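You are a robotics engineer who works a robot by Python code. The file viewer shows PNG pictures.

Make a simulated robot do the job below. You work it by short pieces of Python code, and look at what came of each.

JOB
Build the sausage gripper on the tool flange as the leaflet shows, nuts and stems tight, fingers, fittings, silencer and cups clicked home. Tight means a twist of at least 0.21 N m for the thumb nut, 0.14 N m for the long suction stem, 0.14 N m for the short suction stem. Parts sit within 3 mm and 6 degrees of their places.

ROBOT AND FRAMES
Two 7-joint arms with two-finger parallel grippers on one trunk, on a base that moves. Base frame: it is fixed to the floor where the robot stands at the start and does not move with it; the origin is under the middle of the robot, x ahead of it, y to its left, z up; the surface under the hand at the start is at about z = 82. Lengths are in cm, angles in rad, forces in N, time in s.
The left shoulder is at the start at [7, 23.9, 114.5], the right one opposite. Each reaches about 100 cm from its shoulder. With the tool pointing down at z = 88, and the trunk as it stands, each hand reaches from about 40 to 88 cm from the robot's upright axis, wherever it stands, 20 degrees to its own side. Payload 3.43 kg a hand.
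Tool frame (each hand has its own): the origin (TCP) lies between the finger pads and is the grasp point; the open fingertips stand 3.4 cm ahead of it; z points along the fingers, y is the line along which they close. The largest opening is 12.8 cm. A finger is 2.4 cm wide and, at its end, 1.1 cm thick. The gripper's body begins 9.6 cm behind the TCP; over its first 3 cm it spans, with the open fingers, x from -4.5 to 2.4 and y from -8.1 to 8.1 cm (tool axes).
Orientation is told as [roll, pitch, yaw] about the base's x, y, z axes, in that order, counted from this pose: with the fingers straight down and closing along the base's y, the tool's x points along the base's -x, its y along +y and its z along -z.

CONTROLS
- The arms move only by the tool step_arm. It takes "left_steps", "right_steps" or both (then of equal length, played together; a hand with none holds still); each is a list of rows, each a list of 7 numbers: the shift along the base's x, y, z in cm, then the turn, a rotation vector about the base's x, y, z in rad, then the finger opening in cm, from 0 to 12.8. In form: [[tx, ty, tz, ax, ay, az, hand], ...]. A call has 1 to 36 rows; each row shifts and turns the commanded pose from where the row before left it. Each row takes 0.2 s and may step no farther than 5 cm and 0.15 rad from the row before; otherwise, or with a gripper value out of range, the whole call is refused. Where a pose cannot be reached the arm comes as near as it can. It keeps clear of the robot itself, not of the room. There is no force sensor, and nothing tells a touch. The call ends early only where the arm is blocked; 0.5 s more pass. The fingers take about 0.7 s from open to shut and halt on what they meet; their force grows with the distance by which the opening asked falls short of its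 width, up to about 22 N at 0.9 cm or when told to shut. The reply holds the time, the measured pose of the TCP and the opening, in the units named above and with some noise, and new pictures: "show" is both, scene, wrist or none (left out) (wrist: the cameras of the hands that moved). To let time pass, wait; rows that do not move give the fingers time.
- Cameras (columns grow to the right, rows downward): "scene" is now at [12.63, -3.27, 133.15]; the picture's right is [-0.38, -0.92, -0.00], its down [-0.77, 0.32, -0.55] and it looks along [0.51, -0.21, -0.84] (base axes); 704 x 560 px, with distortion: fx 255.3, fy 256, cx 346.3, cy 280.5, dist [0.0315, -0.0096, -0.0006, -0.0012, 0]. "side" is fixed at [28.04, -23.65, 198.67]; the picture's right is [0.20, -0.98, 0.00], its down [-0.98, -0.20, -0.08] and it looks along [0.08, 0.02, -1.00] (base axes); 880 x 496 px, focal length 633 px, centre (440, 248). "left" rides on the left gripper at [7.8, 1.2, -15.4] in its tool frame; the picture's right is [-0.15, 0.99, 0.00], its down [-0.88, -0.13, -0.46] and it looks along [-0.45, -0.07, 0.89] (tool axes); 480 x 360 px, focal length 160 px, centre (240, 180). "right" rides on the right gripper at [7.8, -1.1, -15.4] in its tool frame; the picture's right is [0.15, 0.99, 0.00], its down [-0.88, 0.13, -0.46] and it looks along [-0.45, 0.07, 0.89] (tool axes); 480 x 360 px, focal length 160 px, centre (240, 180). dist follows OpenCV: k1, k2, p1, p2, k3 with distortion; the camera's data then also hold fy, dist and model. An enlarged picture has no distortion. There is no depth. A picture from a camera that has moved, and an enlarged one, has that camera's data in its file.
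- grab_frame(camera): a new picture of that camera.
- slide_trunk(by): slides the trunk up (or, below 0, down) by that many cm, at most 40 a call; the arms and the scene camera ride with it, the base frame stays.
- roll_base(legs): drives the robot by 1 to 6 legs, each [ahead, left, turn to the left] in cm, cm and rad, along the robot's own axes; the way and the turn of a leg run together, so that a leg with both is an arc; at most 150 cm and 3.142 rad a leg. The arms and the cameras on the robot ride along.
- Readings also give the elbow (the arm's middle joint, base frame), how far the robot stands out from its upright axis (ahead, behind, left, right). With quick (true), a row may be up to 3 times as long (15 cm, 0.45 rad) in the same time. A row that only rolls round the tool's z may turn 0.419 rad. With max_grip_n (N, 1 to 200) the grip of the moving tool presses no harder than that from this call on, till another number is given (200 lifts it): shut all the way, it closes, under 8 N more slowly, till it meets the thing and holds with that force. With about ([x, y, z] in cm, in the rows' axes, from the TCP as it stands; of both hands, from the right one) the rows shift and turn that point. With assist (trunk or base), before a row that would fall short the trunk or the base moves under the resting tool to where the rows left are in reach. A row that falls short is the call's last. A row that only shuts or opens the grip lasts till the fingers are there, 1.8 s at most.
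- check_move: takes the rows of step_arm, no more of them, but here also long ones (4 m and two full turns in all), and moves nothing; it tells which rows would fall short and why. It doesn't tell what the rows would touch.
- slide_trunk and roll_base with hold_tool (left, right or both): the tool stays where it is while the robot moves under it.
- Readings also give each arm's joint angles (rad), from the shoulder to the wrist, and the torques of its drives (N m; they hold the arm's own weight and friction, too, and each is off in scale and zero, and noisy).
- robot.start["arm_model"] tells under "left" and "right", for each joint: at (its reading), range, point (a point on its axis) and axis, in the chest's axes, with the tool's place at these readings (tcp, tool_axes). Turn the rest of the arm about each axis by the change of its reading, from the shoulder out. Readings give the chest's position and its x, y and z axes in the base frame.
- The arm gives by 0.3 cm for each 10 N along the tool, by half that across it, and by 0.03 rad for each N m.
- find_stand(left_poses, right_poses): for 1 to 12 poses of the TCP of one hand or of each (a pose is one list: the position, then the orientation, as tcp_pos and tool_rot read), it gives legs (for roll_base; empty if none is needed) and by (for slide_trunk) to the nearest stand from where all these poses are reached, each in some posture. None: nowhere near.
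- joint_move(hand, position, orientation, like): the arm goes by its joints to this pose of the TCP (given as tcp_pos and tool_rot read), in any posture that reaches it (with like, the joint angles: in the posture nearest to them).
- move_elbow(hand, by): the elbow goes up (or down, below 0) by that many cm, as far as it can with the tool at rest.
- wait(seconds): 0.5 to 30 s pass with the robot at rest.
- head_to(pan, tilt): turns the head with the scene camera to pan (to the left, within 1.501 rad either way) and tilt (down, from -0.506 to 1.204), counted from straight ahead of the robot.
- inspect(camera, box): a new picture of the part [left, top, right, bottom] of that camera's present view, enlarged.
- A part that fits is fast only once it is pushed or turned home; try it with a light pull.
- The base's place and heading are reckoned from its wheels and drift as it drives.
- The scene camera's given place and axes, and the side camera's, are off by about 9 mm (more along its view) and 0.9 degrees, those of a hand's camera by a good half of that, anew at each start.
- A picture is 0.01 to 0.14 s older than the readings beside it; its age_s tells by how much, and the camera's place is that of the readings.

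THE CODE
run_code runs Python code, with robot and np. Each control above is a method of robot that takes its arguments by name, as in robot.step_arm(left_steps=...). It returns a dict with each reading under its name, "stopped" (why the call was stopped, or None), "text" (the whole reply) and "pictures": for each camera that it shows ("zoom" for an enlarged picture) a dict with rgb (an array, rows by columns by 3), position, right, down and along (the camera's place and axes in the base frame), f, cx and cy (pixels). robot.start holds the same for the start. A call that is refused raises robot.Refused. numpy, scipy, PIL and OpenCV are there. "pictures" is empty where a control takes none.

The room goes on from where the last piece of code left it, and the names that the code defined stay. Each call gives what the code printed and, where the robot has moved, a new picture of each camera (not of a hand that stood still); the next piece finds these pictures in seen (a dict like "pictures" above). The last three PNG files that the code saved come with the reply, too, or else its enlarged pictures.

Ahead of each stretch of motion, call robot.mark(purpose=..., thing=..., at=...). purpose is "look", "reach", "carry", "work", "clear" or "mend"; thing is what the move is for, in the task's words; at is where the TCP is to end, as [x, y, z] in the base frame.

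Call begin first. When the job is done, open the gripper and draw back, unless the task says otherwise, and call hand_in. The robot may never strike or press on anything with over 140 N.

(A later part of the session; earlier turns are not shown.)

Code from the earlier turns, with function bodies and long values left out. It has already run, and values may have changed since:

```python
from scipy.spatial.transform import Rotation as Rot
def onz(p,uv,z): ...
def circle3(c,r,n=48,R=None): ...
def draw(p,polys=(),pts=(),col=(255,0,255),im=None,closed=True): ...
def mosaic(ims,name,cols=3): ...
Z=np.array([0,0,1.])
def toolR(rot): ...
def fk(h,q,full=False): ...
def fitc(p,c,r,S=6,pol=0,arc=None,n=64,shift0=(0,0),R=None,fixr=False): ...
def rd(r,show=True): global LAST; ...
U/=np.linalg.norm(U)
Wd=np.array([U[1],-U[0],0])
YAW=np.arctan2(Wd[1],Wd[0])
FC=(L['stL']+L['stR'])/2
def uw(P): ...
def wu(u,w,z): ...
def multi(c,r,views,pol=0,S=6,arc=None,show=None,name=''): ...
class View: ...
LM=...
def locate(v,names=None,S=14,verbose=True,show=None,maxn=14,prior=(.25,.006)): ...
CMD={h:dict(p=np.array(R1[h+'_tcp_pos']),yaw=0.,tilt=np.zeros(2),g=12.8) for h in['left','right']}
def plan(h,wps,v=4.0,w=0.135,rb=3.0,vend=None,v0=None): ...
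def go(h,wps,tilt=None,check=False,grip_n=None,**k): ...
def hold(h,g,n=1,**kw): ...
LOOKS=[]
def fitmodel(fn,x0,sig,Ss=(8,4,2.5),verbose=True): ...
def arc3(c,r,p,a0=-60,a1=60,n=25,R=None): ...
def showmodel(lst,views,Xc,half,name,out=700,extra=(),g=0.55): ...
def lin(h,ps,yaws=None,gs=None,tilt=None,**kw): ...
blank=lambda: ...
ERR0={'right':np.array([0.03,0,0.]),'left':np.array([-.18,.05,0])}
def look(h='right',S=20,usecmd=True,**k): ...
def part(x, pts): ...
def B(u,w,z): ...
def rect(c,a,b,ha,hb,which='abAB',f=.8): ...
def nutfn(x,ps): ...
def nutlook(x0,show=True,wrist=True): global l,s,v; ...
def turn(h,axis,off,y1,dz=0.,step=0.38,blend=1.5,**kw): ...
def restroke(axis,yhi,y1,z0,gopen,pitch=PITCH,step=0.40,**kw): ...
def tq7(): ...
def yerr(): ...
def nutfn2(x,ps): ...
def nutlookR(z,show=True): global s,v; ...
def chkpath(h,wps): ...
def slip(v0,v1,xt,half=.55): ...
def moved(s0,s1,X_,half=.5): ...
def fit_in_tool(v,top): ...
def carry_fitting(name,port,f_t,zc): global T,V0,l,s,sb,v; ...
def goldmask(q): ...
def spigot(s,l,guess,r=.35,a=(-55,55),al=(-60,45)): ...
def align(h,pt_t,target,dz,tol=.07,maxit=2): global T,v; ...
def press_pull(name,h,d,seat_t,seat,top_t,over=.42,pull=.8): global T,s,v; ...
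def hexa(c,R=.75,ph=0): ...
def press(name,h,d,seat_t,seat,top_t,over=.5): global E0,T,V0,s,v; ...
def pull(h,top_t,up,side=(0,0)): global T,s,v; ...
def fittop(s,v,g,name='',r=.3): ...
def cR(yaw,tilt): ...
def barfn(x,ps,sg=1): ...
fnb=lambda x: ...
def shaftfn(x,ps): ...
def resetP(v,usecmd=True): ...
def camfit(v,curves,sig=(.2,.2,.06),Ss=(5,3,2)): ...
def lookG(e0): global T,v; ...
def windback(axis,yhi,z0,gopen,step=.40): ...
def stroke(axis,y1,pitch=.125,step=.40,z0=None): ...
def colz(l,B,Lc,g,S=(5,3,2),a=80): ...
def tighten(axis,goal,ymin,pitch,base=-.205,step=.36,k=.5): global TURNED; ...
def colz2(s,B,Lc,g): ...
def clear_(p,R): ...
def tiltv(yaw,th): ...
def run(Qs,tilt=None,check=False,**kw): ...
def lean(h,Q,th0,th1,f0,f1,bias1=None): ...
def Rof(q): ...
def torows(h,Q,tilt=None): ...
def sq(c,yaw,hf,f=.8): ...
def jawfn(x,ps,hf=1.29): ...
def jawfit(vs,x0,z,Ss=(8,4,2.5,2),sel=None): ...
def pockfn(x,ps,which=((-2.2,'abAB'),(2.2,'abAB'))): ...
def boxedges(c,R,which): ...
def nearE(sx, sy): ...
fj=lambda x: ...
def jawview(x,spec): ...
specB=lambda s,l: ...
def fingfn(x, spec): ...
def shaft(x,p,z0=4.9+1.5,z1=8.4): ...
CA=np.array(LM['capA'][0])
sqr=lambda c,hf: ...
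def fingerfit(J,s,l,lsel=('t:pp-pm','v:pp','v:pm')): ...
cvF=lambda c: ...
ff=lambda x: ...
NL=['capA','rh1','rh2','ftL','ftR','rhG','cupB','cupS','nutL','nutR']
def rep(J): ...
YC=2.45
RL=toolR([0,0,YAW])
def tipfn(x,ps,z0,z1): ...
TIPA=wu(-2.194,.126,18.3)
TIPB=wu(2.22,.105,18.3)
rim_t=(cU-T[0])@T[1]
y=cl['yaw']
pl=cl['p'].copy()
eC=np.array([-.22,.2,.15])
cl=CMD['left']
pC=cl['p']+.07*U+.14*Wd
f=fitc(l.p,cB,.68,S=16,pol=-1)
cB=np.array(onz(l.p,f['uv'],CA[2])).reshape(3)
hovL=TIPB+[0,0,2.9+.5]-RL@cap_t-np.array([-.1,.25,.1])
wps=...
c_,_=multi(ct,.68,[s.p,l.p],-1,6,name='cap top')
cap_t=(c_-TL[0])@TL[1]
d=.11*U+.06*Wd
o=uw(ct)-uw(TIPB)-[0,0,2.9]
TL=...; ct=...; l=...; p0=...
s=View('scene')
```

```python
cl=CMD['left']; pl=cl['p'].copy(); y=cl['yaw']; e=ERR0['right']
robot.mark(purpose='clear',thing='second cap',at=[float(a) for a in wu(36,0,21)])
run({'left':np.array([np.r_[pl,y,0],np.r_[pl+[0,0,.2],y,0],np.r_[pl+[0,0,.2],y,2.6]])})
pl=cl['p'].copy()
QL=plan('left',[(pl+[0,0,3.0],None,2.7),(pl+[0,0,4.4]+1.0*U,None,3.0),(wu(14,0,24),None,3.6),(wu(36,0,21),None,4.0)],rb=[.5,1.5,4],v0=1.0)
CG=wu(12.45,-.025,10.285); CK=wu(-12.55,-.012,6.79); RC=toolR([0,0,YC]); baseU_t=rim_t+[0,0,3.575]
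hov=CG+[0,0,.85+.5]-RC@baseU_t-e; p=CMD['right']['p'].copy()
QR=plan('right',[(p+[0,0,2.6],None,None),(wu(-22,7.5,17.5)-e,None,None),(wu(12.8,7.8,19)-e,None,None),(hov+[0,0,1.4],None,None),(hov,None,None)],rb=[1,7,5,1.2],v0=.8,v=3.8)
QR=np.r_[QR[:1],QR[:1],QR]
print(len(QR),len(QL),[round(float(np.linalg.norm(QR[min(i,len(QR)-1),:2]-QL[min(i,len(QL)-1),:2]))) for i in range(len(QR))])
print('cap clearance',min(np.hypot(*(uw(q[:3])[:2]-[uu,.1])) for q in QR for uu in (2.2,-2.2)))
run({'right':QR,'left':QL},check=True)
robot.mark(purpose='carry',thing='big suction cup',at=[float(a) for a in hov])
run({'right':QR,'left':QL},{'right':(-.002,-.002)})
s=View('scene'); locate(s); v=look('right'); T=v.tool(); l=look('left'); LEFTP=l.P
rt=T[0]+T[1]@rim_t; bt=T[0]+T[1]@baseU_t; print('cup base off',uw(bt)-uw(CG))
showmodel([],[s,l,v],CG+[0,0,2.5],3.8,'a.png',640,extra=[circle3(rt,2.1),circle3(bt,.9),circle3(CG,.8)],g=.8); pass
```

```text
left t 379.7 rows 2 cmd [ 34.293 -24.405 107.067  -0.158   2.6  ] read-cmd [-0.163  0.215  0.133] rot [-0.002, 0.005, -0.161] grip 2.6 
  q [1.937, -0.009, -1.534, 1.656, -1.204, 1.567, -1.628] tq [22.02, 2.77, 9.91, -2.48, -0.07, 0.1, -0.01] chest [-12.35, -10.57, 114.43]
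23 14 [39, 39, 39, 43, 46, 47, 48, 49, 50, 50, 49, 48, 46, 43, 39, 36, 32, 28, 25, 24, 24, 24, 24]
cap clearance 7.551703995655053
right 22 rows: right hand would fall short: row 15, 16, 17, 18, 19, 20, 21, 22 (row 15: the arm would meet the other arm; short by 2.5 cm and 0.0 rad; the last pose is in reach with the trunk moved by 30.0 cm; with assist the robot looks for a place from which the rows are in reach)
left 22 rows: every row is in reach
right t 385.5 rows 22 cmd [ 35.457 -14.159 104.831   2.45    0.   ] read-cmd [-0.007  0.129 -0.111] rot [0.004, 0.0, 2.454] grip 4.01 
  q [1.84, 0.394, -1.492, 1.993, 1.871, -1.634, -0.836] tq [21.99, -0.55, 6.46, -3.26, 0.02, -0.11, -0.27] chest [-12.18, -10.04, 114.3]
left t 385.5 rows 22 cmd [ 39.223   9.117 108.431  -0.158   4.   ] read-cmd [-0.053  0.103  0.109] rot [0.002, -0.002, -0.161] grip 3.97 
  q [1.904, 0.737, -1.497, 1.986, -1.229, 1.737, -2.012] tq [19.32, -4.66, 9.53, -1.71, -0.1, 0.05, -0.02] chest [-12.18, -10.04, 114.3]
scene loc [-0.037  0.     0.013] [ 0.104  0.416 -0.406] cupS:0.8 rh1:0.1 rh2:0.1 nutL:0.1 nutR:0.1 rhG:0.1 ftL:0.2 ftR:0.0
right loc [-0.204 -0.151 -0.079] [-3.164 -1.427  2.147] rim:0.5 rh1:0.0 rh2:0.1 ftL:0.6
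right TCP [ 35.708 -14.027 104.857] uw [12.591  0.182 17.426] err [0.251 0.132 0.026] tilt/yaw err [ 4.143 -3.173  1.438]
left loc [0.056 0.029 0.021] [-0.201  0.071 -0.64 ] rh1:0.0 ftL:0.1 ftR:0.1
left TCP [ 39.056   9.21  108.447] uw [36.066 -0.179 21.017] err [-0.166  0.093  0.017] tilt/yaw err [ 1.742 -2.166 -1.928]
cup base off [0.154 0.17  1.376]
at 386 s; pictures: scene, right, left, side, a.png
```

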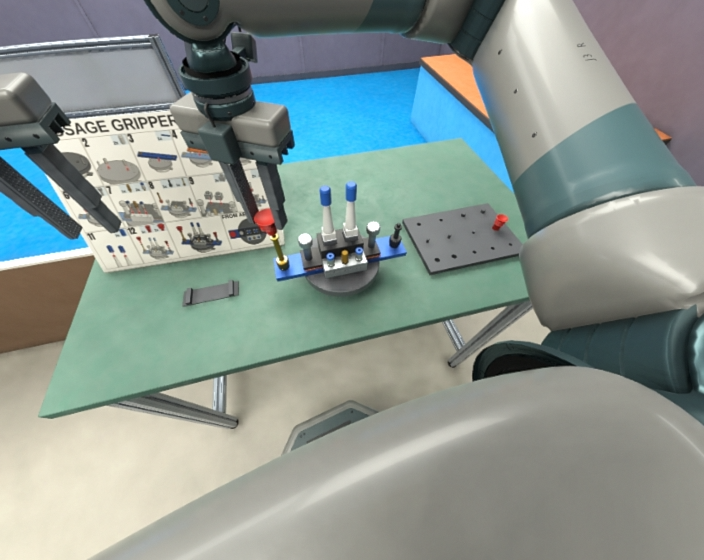

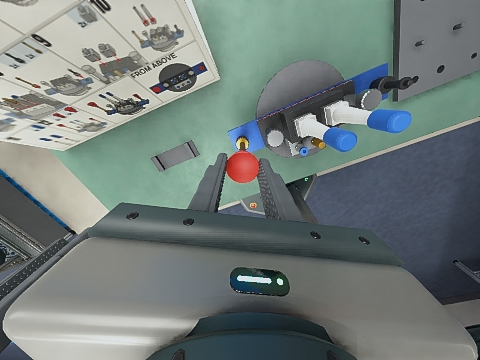

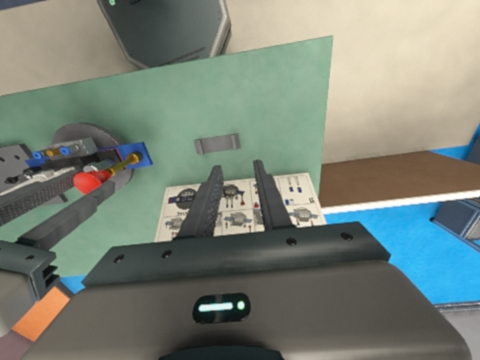

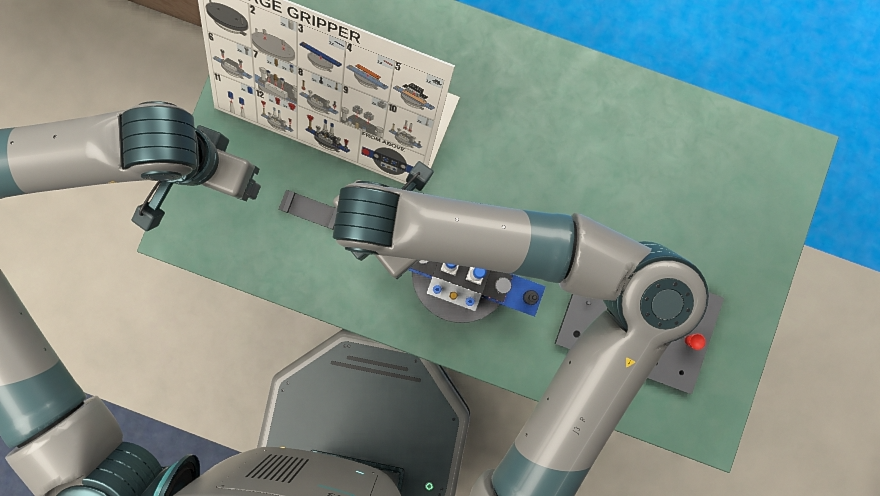

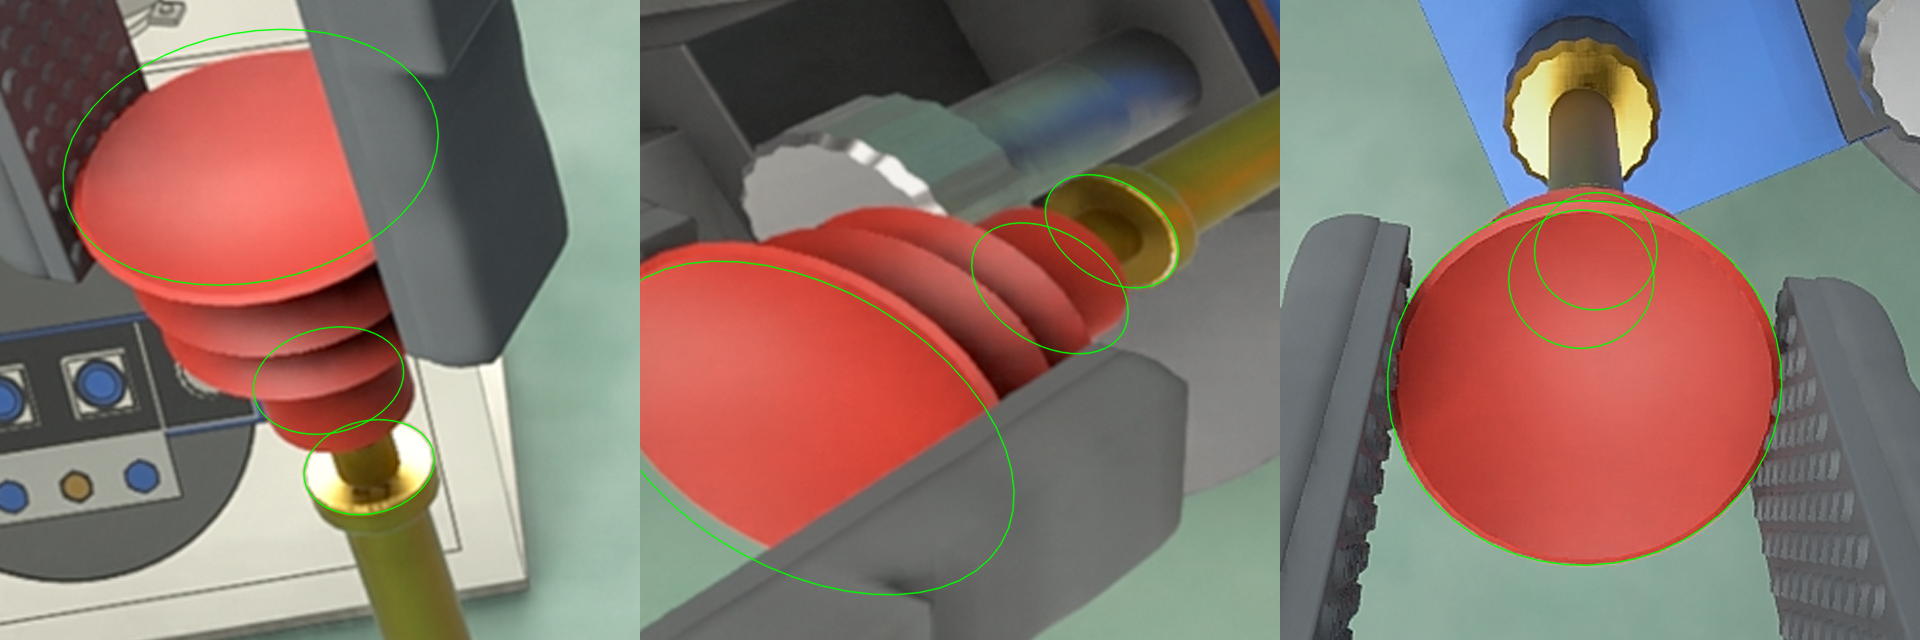

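```python
def redpic(vv,g,half):
    q=vv.crop(g,half,int(2*half*vv.f/np.linalg.norm(g-vv.P[0]))); im=q['rgb'].astype(np.float32)+4
    m=(im[...,0]-1.6*np.maximum(im[...,1],im[...,2]))/(im[...,0]+im[...,1]+im[...,2])
    q['rgb']=np.repeat((np.clip((m+.12)/.3,0,1)*255).astype(np.uint8)[...,None],3,2); q.pop('_f',None); return q
def cupfn(x,ps,R,arcs,Hc=3.575):
    b=wu(*x[:3]); ax=Z+x[3]*U+x[4]*Wd; ax/=np.linalg.norm(ax); Rm=Rot.from_rotvec(np.cross(Z,ax)).as_matrix(); o=[]
    for p,(ab,ars) in zip(ps,arcs):
        if ab: o.append((p,arc3(b,x[5],p,*ab,R=Rm)))
        for ar in ars: o.append((p,arc3(b+Hc*ax,R,p,*ar,R=Rm)))
    return o
g=CG+[0,0,3]
ps=[redpic(vv,g,4) for vv in (s,l)]
arcs=[((-75,75),[(-190,-75)]),((-85,40),[(-180,-100)])]
xc=fitmodel(lambda x:cupfn(x,ps,2.1,arcs),[12.5,-.05,11.6,0,0,.9],[.2,.2,.2,.03,.03,.02],Ss=(10,5,3,2)); print('off',xc[:3]-uw(CG))
mosaic([draw(p_,[P for q,P in cupfn(xc,ps,2.1,arcs) if q is p_],closed=False) for p_ in ps]+showmodel(cupfn(xc,ps,2.1,arcs),[s,l],g,4,None,480,g=.8),'a.png',4)
```

```text
fit [12.546 -0.019 11.478  0.019 -0.005  0.905] +- [0.014 0.015 0.016 0.007 0.013 0.01 ] med res [0.71, 0.33, 0.15, 2.47]
off [0.096 0.006 1.193]
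at 386 s; pictures: a.png
```

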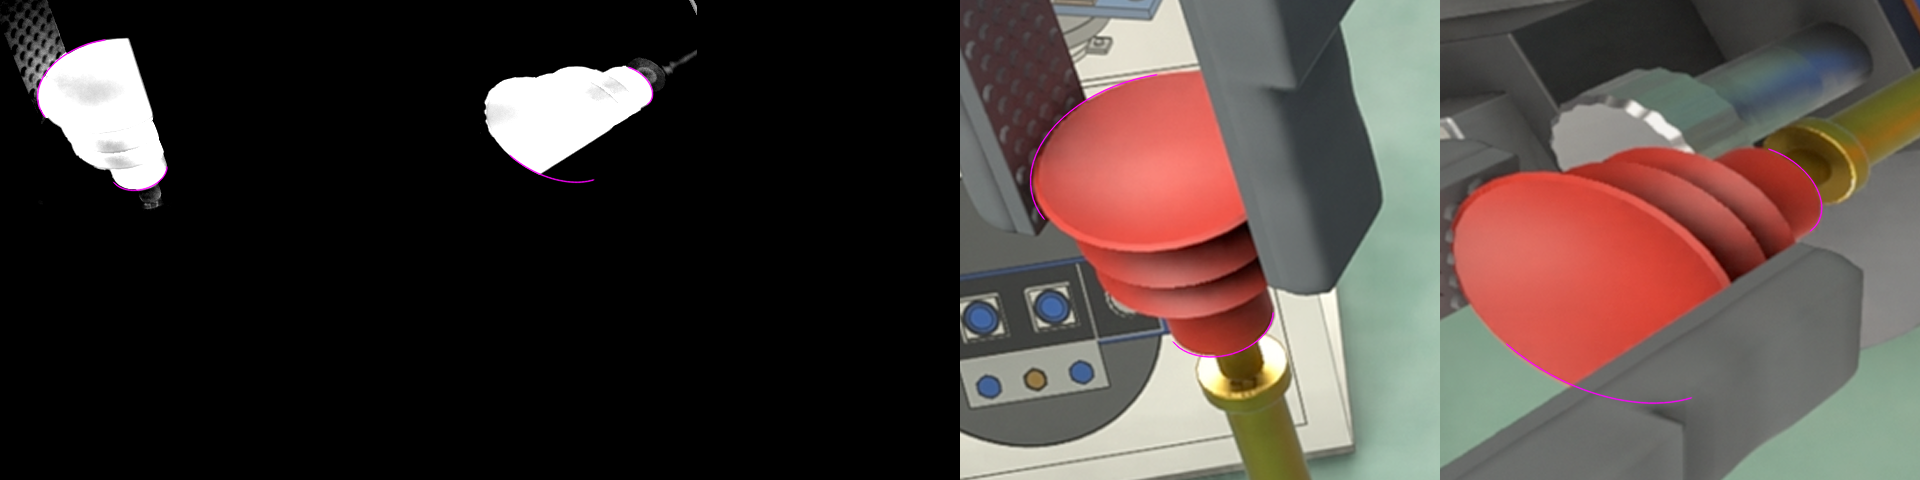

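```python
ps=[s.p,l.p]
arcs=[((-55,75),[(-190,-75),(-60,30)]),((-75,40),[(-250,-150),(-90,0)])]
xc=fitmodel(lambda x:cupfn(x,ps,2.1,arcs),[*xc[:3],0,0,.9],[.2,.2,.2,.03,.03,.02],Ss=(4,3,2)); print('off',xc[:3]-uw(CG))
colfn=lambda x:[(ps[0],arc3(wu(*x[:3]),.8,ps[0],-110,110)),(ps[1],arc3(wu(*x[:3]),.8,ps[1],-100,80)),(ps[0],arc3(wu(*x[:3])-[0,0,.4],.8,ps[0],-80,80)),(ps[1],arc3(wu(*x[:3])-[0,0,.4],.8,ps[1],-80,80))]
xg=fitmodel(colfn,uw(CG),[.1,.1,.1],Ss=(3,2.5,2)); print('cup base - collar',xc[:3]-xg)
showmodel(cupfn(xc,ps,2.1,arcs)+colfn(xg),[s,l],g-[0,0,.5],3.8,'a.png',800,g=.8); pass
```

```text
fit [12.516 -0.007 11.452  0.015  0.011  0.891] +- [0.006 0.007 0.005 0.002 0.002 0.005] med res [0.19, 0.37, 0.11, 0.2, 0.44, 0.39]
off [0.066 0.018 1.167]
fit [12.439 -0.046 10.378] +- [0.006 0.008 0.008] med res [0.9, 0.33, 0.38, 0.48]
cup base - collar [0.078 0.039 1.075]
at 386 s; pictures: a.png
```

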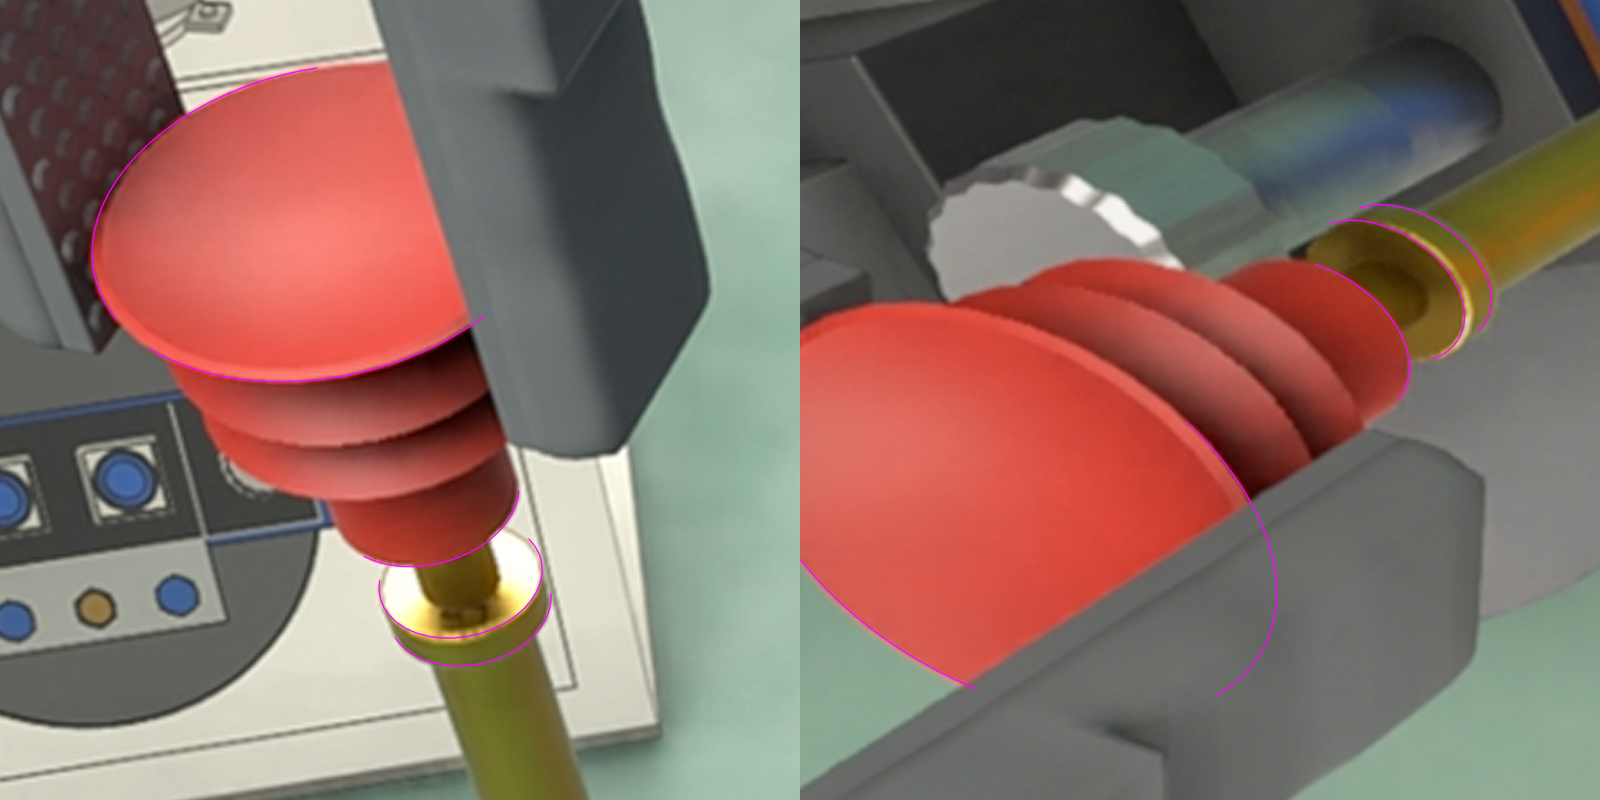

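```python
CG=wu(12.445,-.035,10.31); h='right'
def cuplook(x0,R,arcs,C):
    global s,l
    s=View('scene'); locate(s,verbose=False); l=View('left'); l.P=LEFTP; locate(l,names=NL,verbose=False)
    for vv in (s,l): vv.around(wu(*x0[:3])+[0,0,1.8],3.6)
    ps=[s.p,l.p]; x=fitmodel(lambda x:cupfn(x,ps,R,arcs),x0,[.2,.2,.2,.03,.03,.005],Ss=(7,4,3,2)); print('cup base off',x[:3]-uw(C),'tilt',x[3:5])
    return x,cupfn(x,ps,R,arcs)
arcs=[((-55,75),[(-190,-75),(-60,30)]),((-75,30),[(-250,-160),(-90,-30)])]
p0=CMD[h]['p']-.04*U-.015*Wd
robot.mark(purpose='work',thing='big suction cup onto the long stem',at=[float(a) for a in p0-[0,0,1.15]])
lin(h,[p0-[0,0,z_] for z_ in (.15,.4,.62,.8)])
xc2,m=cuplook(xc-[.05,.02,.8,0,0,0],2.1,arcs,CG)
showmodel(m,[s,l],CG+[0,0,2],3.8,'a.png',700,g=.8); pass
```

```text
right t 386.8 rows 4 cmd [ 35.436 -14.196 104.031   2.45    0.   ] read-cmd [ 0.024  0.096 -0.131] rot [0.004, 0.0, 2.454] grip 4.01 
  q [1.827, 0.398, -1.497, 2.0, 1.857, -1.627, -0.834] tq [22.02, -1.18, 6.34, -3.31, -0.19, -0.2, -0.21] chest [-12.18, -10.03, 114.29]
fit [12.427  0.009 10.683  0.017  0.013  0.893] +- [0.008 0.008 0.007 0.003 0.002 0.005] med res [0.25, 0.18, 0.12, 0.11, 0.99, 0.58]
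cup base off [-0.018  0.044  0.373] tilt [0.017 0.013]
at 387 s; pictures: scene, right, side, a.png
```

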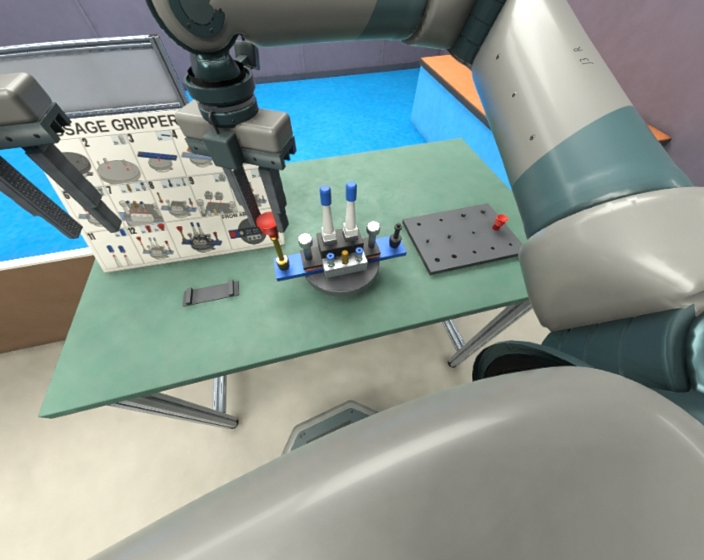

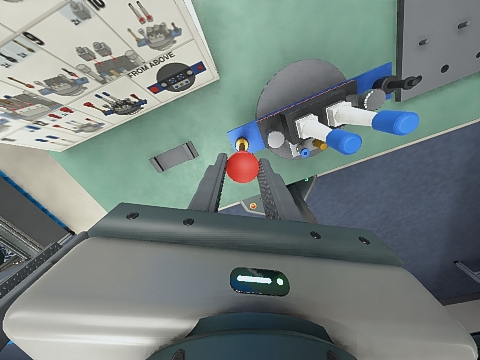

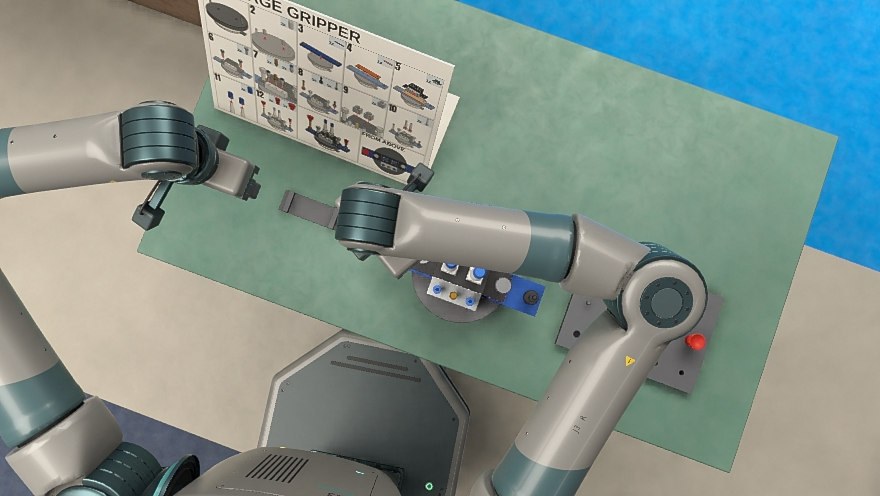

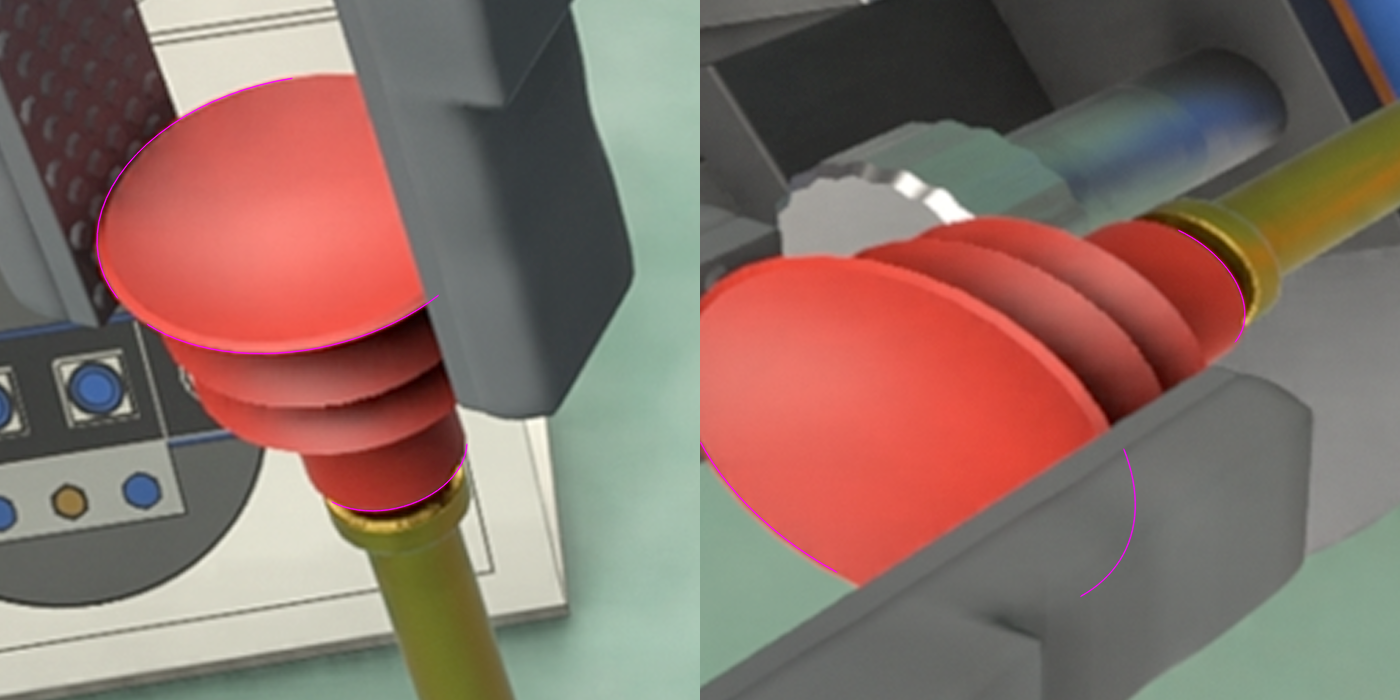

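```python
v=View('right'); resetP(v,False); v.around(v.tool()[0]+v.tool()[1]@rim_t,3); V0=v
p0=CMD[h]['p'].copy()
lin(h,[p0-[0,0,z_] for z_ in (.25,.52,.78,.96)])
xc3,m=cuplook(xc2-[0,0,.37,0,0,0],2.1,arcs,CG)
v=View('right'); resetP(v,False); print('slip',slip(V0,v,rim_t+[2.0,0,0]))
showmodel(m,[s,l],CG+[0,0,2],3.8,'a.png',700,g=.8); pass
```

```text
right t 387.8 rows 4 cmd [ 35.436 -14.196 103.071   2.45    0.   ] read-cmd [0.114 0.076 0.579] rot [-0.006, -0.001, 2.451] grip 4.01 
  q [1.82, 0.401, -1.499, 2.009, 1.843, -1.62, -0.831] tq [16.25, -1.18, 1.66, -1.99, -0.08, -0.43, -0.27] chest [-12.3, -10.05, 114.35]
fit [12.455 -0.024 10.316  0.01   0.009  0.894] +- [0.007 0.007 0.006 0.002 0.002 0.004] med res [0.18, 0.15, 0.08, 0.12, 0.4, 0.82]
cup base off [0.01  0.011 0.006] tilt [0.01  0.009]
slip (array([0.055, 0.033]), 0.9744281768798828)
at 388 s; pictures: scene, right, side, a.png
```

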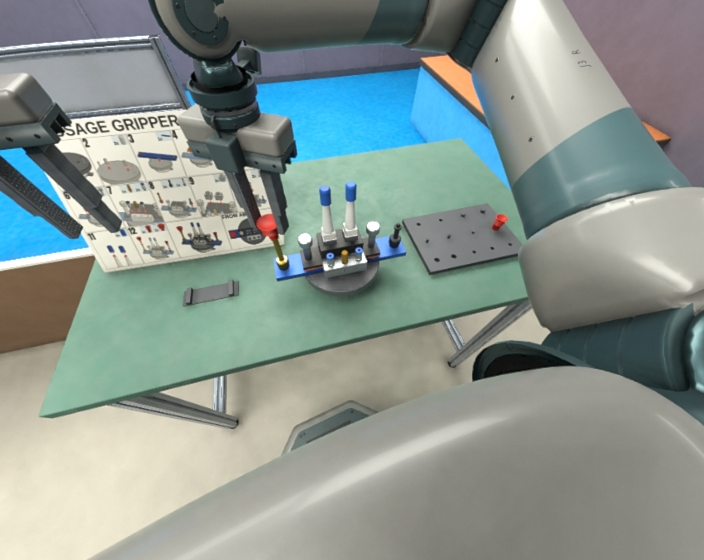

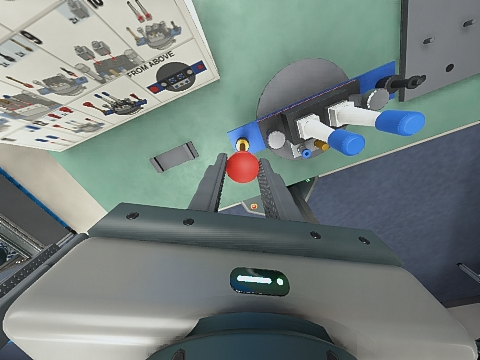

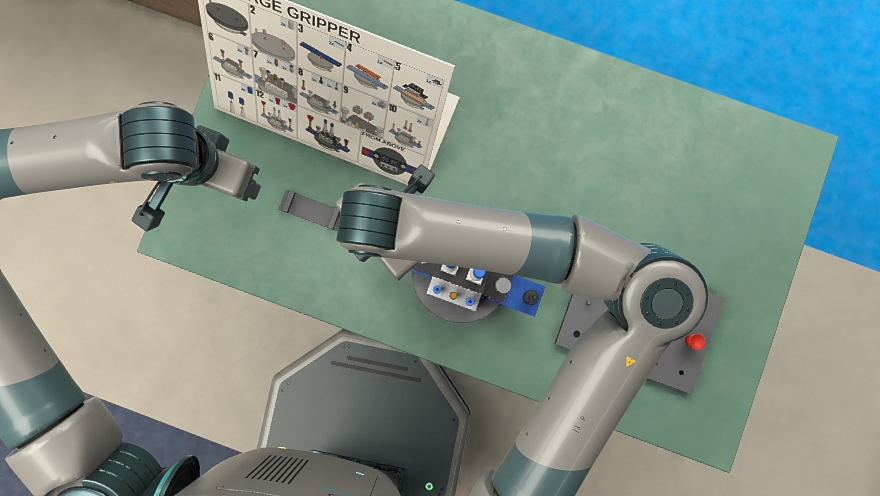

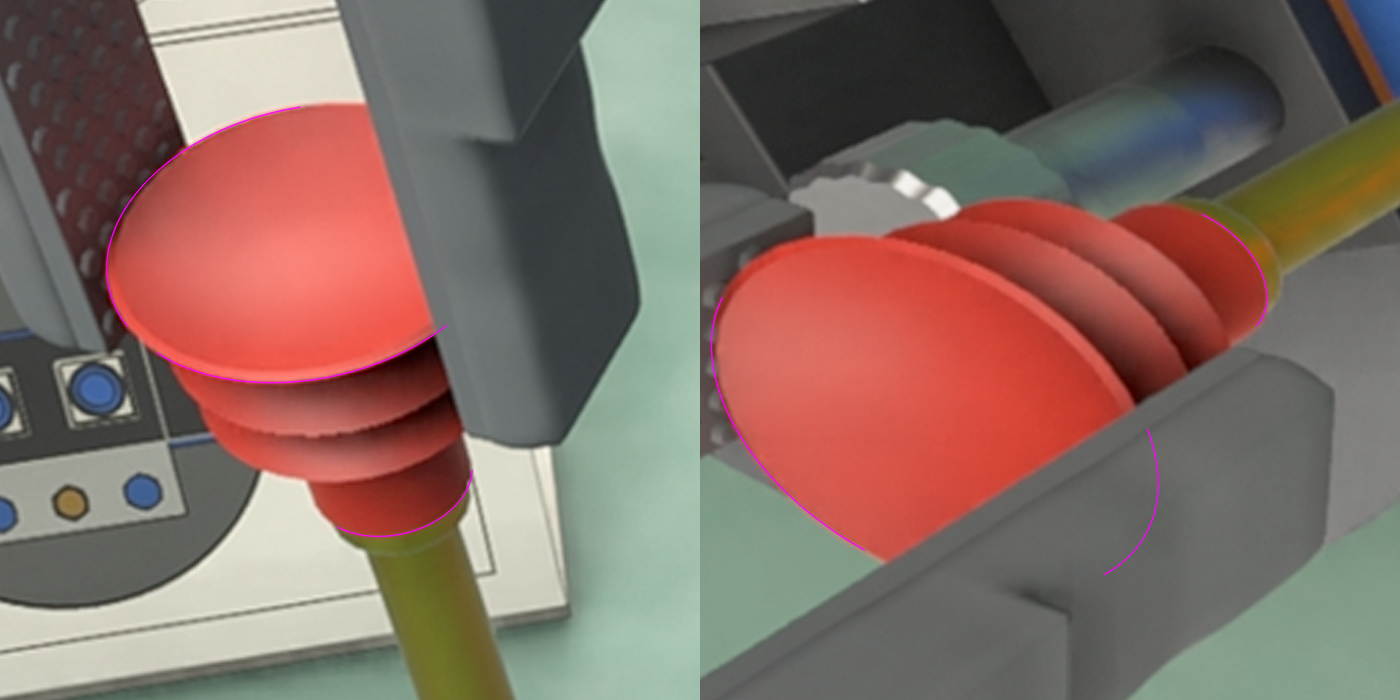

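```python
p0=CMD[h]['p'].copy()
robot.mark(purpose='work',thing='big suction cup: light test pull',at=[float(a) for a in p0+[0,0,.85]])
lin(h,[p0+[0,0,z_] for z_ in (.5,.82)])
xc4,m=cuplook(xc3,2.1,arcs,CG); blank()
```

```text
right t 388.4 rows 2 cmd [ 35.436 -14.196 103.891   2.45    0.   ] read-cmd [ 0.134  0.076 -0.241] rot [-0.005, 0.0, 2.454] grip 4.01 
  q [1.82, 0.401, -1.496, 2.011, 1.847, -1.621, -0.829] tq [23.4, -0.86, 7.06, -3.82, -0.16, -0.3, -0.15] chest [-12.31, -10.12, 114.28]
fit [12.452 -0.022 10.32   0.01   0.008  0.895] +- [0.008 0.007 0.006 0.003 0.002 0.004] med res [0.23, 0.16, 0.07, 0.22, 0.61, 1.1]
cup base off [0.007 0.013 0.01 ] tilt [0.01  0.008]
at 388 s; pictures: scene, side
```

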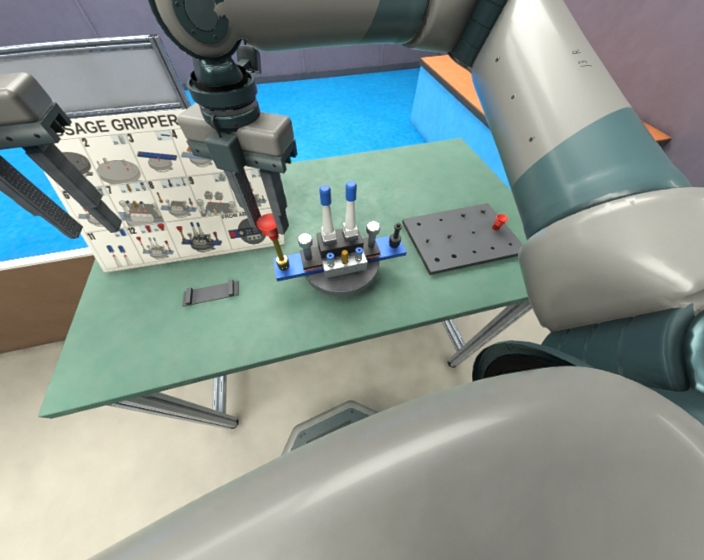

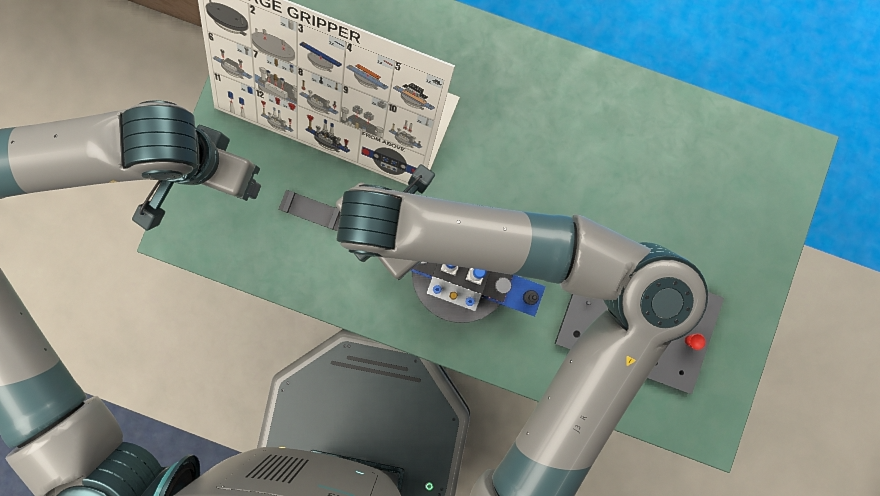

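```python
lin(h,[CMD[h]['p']+[0,0,.14]])
xc4,m=cuplook(xc3,2.1,arcs,CG); blank()
```

```text
right t 388.8 rows 1 cmd [ 35.436 -14.196 104.031   2.45    0.   ] read-cmd [ 0.124  0.086 -0.381] rot [-0.005, 0.0, 2.454] grip 4.01 
  q [1.82, 0.401, -1.496, 2.011, 1.847, -1.621, -0.829] tq [24.38, -1.19, 8.24, -4.02, 0.14, -0.36, -0.13] chest [-12.29, -10.12, 114.31]
fit [12.457 -0.025 10.325  0.01   0.008  0.897] +- [0.007 0.007 0.006 0.002 0.002 0.004] med res [0.13, 0.15, 0.07, 0.2, 0.46, 1.2]
cup base off [0.012 0.01  0.015] tilt [0.01  0.008]
at 389 s; pictures: scene, side
```

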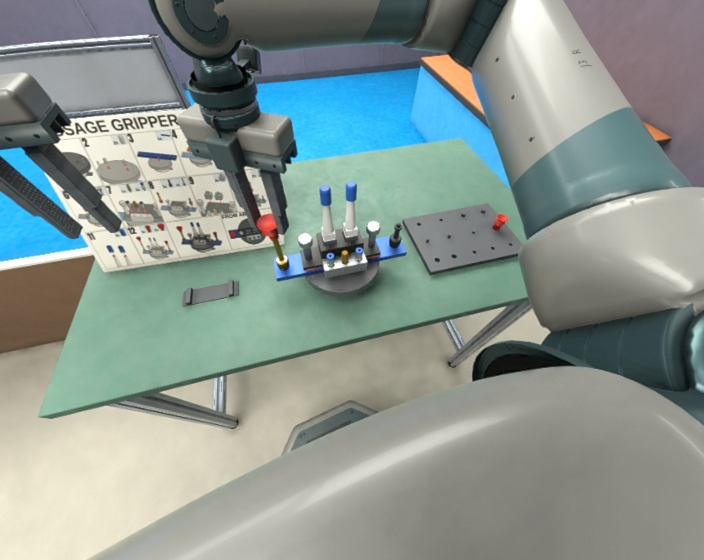

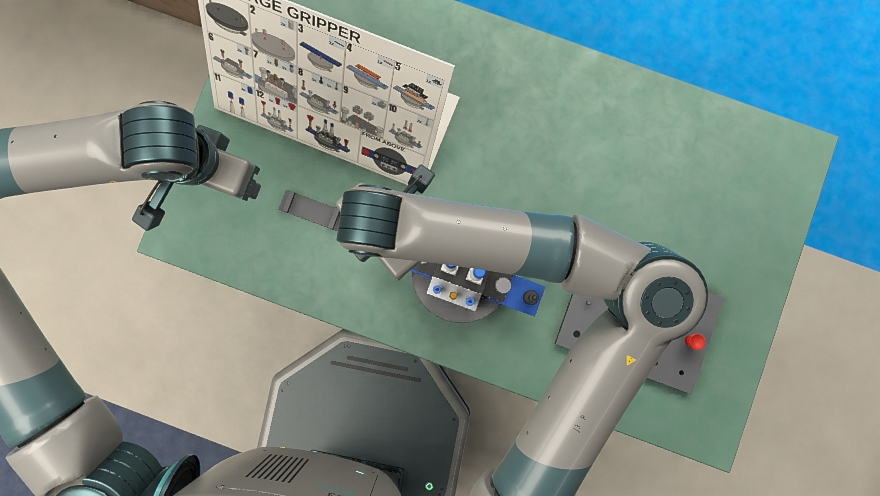

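```python
import itertools
for i in [45,47,48,49,53,56,57,58,62,63,64,65,66,67,68,69,70,71,72,73,74]:
    h_,p_,y_,t_,e_,a_,q_=LOOKS[i]
    try: o=fk('right',np.array(q_))
    except Exception as ex: print(ex); break
    P_=np.array(o[0]); z=(p_+e_)[2]
    print(i,'cmd %.3f act %.3f err %.3f  fk z %.3f  chest %.3f'%(p_[2]-FC[2],z-FC[2],e_[2],P_[2],z-P_[2]))
```

```text
45 cmd 9.729 act 9.893 err 0.164  fk z -16.590  chest 113.914
47 cmd 7.869 act 8.383 err 0.514  fk z -18.166  chest 113.980
48 cmd 8.549 act 8.381 err -0.168  fk z -18.068  chest 113.881
49 cmd 8.719 act 8.385 err -0.335  fk z -18.071  chest 113.887
53 cmd 9.807 act 9.806 err -0.002  fk z -16.833  chest 114.069
56 cmd 9.559 act 9.596 err 0.036  fk z -17.087  chest 114.113
57 cmd 8.146 act 8.634 err 0.487  fk z -18.163  chest 114.227
58 cmd 9.037 act 8.636 err -0.401  fk z -18.029  chest 114.095
62 cmd 9.556 act 9.600 err 0.044  fk z -17.050  chest 114.081
63 cmd 9.406 act 9.439 err 0.033  fk z -17.188  chest 114.058
64 cmd 7.808 act 8.437 err 0.629  fk z -18.299  chest 114.167
65 cmd 8.608 act 8.431 err -0.177  fk z -18.171  chest 114.033
66 cmd 10.817 act 10.931 err 0.114  fk z -15.731  chest 114.093
67 cmd 8.817 act 8.703 err -0.114  fk z -17.885  chest 114.019
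68 cmd 8.817 act 8.670 err -0.146  fk z -17.975  chest 114.076
69 cmd 8.136 act 8.515 err 0.379  fk z -18.129  chest 114.074
70 cmd 7.886 act 8.518 err 0.633  fk z -18.114  chest 114.064
71 cmd 8.718 act 8.980 err 0.262  fk z -17.615  chest 114.026
72 cmd 9.618 act 9.608 err -0.011  fk z -17.043  chest 114.081
73 cmd 7.847 act 8.504 err 0.657  fk z -18.191  chest 114.126
74 cmd 8.644 act 8.493 err -0.151  fk z -18.072  chest 113.996
at 389 s; pictures: none, as the robot has not moved
```

```python
h='right'; p=CMD[h]['p'].copy(); y=CMD[h]['yaw']; e=np.array([-.08,0.,0.]); pd=p-[0,0,.3]
robot.mark(purpose='clear',thing='big suction cup',at=[float(a) for a in pd+[0,0,2.5]])
run({h:np.array([np.r_[p,y,0],np.r_[pd,y,0],np.r_[pd,y,5.0]])})
FL=np.array(LM['ftL'][0]); FR=np.array(LM['ftR'][0]); YT=YAW+np.pi
hov=FL+[0,0,.55+3.4]-e
wps=[(pd+[0,0,2.5],None,5.0),(wu(10.5,-5.6,17.8)-e,YT-.25,3.2),(hov+[0,0,2.2]-.4*Wd,YT,1.75),(hov,YT,1.75)]
Q=plan(h,wps,rb=[.8,3,1.5],v=2.8,v0=.9); print([(uw(q[:3]).round(1).tolist(),round(q[3],2),round(q[4],1)) for q in Q])
robot.mark(purpose='reach',thing='left hose fitting, for its test pull',at=[float(a) for a in hov])
run({h:Q},{h:(-.003,-.002)})
s=View('scene'); locate(s); v=look('right'); T=v.tool(); l=View('left'); l.P=LEFTP; locate(l,names=NL)
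print('TCP off',uw(T[0])-uw(FL))
pad=lambda T,g:[np.array([T[0]+T[1]@np.array([a,sg*b,3.4]) for a,b in ((1.2,g/2),(1.2,g/2+1.1),(-1.2,g/2+1.1),(-1.2,g/2))]) for sg in (1,-1)]
showmodel([],[s,l,v],FL-1.2*U,3.6,'a.png',640,extra=pad(T,1.75),g=.8); pass
```

```text
right t 389.6 rows 2 cmd [ 35.436 -14.196 103.731   2.45    5.   ] read-cmd [ 0.124  0.206 -0.141] rot [0.0, -0.001, 2.453] grip 4.99 
  q [1.82, 0.394, -1.499, 2.005, 1.847, -1.625, -0.829] tq [22.01, -0.72, 6.95, -3.1, 0.01, -0.12, -0.21] chest [-12.29, -10.09, 114.32]
[([12.4, -0.1, 16.3], np.float64(2.45), np.float64(5.0)), ([12.4, -0.1, 17.6], np.float64(2.45), np.float64(5.0)), ([12.0, -1.3, 18.6], np.float64(2.52), np.float64(4.6)), ([11.0, -3.8, 18.1], np.float64(2.65), np.float64(3.7)), ([9.1, -5.2, 16.9], np.float64(2.77), np.float64(3.0)), ([6.8, -5.1, 15.5], np.float64(2.86), np.float64(2.5)), ([4.9, -4.9, 14.3], np.float64(2.92), np.float64(2.1)), ([3.4, -4.7, 13.2], np.float64(2.97), np.float64(1.8)), ([3.0, -4.4, 11.9], np.float64(2.98), np.float64(1.8)), ([3.0, -4.2, 10.9], np.float64(2.98), np.float64(1.8))]
right t 391.9 rows 9 cmd [ 29.813 -22.841  98.375   2.983   1.75 ] read-cmd [-0.003  0.061 -0.055] rot [-0.001, -0.005, 2.981] grip 1.81 
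  q [1.71, 0.62, -1.471, 2.306, 1.775, -1.627, -1.286] tq [19.64, -2.19, 5.64, -2.57, 0.01, -0.16, -0.18] chest [-12.37, -10.17, 114.07]
scene loc [-0.05   0.002  0.007] [ 0.102  0.398 -0.498] cupS:0.8 rh1:0.1 rh2:0.1 nutL:0.1 nutR:0.1 rhG:0.1 ftL:0.2 ftR:0.1
right loc [-0.124 -0.126 -0.038] [1.66  1.478 0.795] rim:0.2 rh1:0.0 rh2:0.1 rhG:0.1 ftL:0.2
right TCP [ 30.001 -22.747  98.339] uw [ 3.08  -4.078 10.909] err [ 0.188  0.094 -0.035] tilt/yaw err [ 0.434 -3.125 -2.168]
left too few landmarks ['rhG']
TCP off [0.135 0.25  3.915]
at 392 s; pictures: scene, right, side, a.png
```

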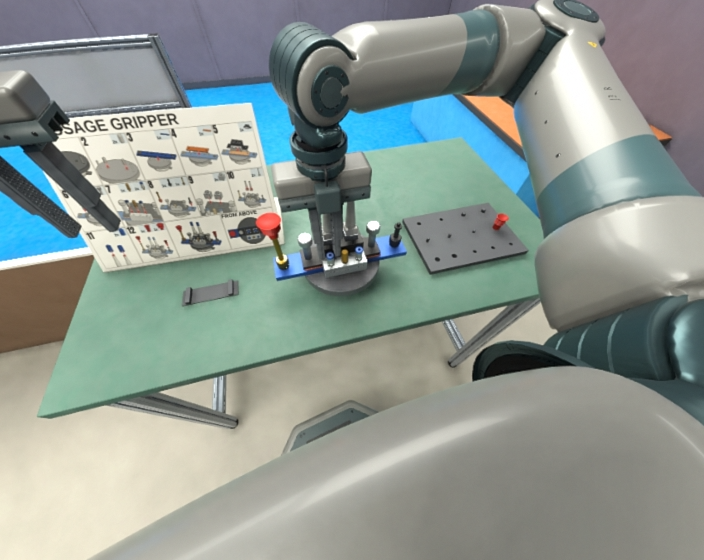

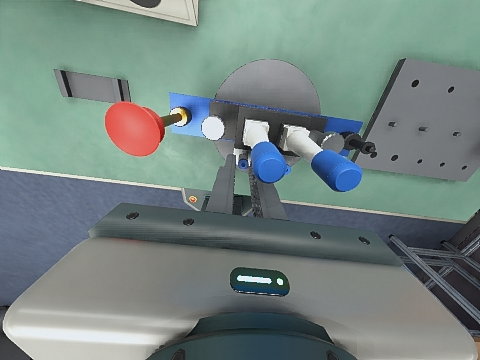

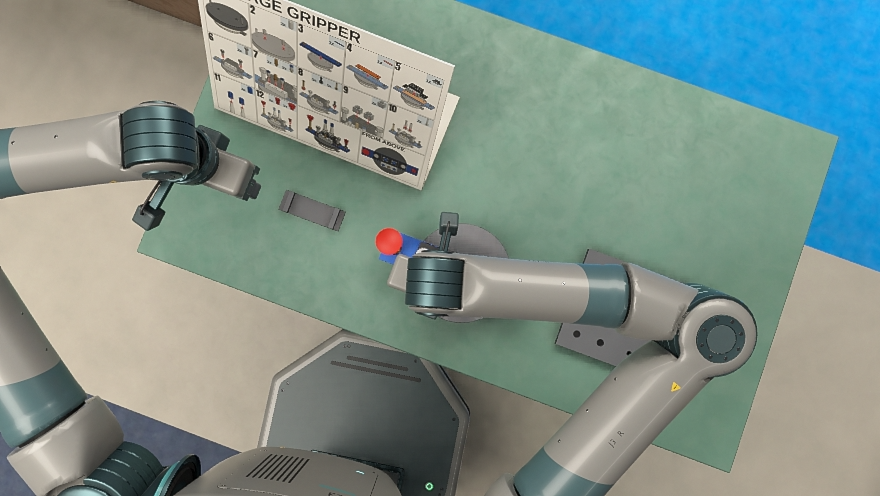

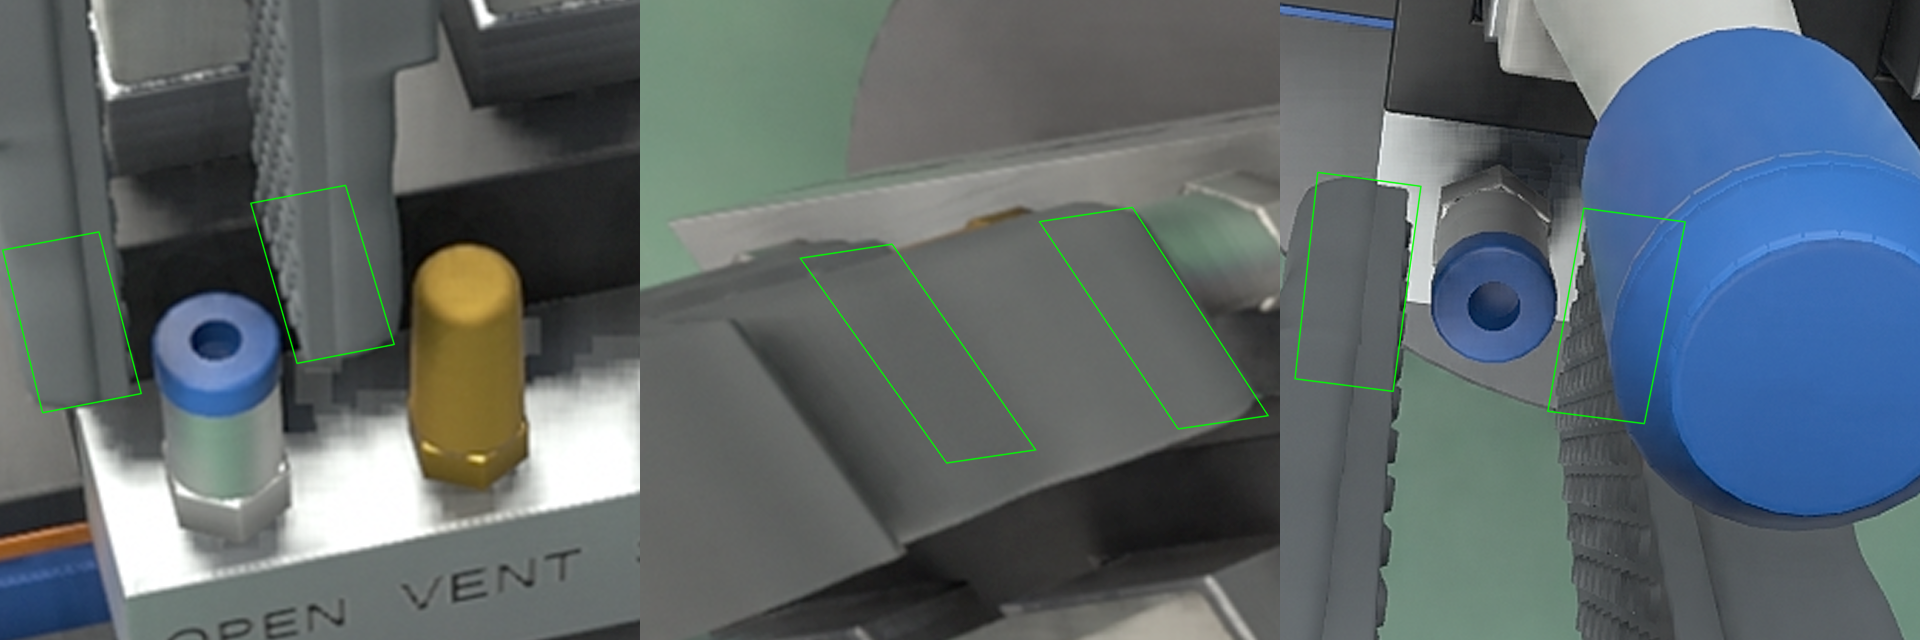

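```python
p0=CMD[h]['p']-.085*U-.17*Wd
lin(h,[p0-[0,0,z_] for z_ in (.25,.7,1.25,1.7)])
TQ0=LAST['right_joint torques']; Z0=LAST['right_tcp_pos'][2]-CMD[h]['p'][2]
v=look(h); T=v.tool(); print('TCP off',uw(T[0])-uw(FL))
if abs((uw(T[0])-uw(FL))[0])>.09: lin(h,[CMD[h]['p']-.6*(uw(T[0])-uw(FL))[0]*U])
hold(h,0)
s=View('scene'); locate(s,verbose=False); v=look(h,usecmd=False); T=v.tool()
c0_,_=fittop(s,v,FL,'L')
showmodel([],[s,v],FL-1.2*U,3.6,'a.png',640,g=.8); pass
```

```text
right t 393.4 rows 4 cmd [ 29.631 -22.898  96.675   2.983   1.75 ] read-cmd [-0.031  0.008  0.005] rot [-0.001, -0.003, 2.981] grip 1.81 
  q [1.679, 0.625, -1.491, 2.325, 1.731, -1.614, -1.274] tq [19.71, -1.96, 5.8, -2.57, 0.06, -0.16, -0.24] chest [-12.37, -10.16, 114.07]
right loc [-0.024 -0.072  0.042] [1.351 1.545 1.736] rim:0.2 rh2:0.1 rhG:0.1 ftL:0.2
right TCP [ 29.728 -22.903  96.595] uw [ 2.883 -4.323  9.165] err [ 0.096 -0.005 -0.079] tilt/yaw err [ 0.959 -1.367 -2.976]
TCP off [-0.062  0.005  2.171]
right t 393.9 rows 1 cmd [ 29.631 -22.898  96.675   2.983   0.   ] read-cmd [-0.031  0.048  0.015] rot [-0.001, -0.004, 2.987] grip 1.3 
  q [1.679, 0.625, -1.489, 2.325, 1.733, -1.614, -1.283] tq [19.77, -1.74, 5.9, -2.18, 0.25, -0.43, -0.24] chest [-12.36, -10.14, 114.07]
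right loc [-0.046 -0.13   0.031] [1.728 2.232 0.422] rim:0.2 rh2:0.1 rhG:0.1 ftL:0.2
right TCP [ 29.73  -22.845  96.591] uw [ 2.94 -4.33  9.16] err [ 0.099  0.053 -0.084] tilt/yaw err [ 0.92  -1.986  4.506]
L [ 29.731 -22.843  94.429] r 0.288 [[-0.2, 0.0], [0.3, 0.1]] [ 2.943 -4.33   6.998]
at 394 s; pictures: scene, right, side, a.png
```

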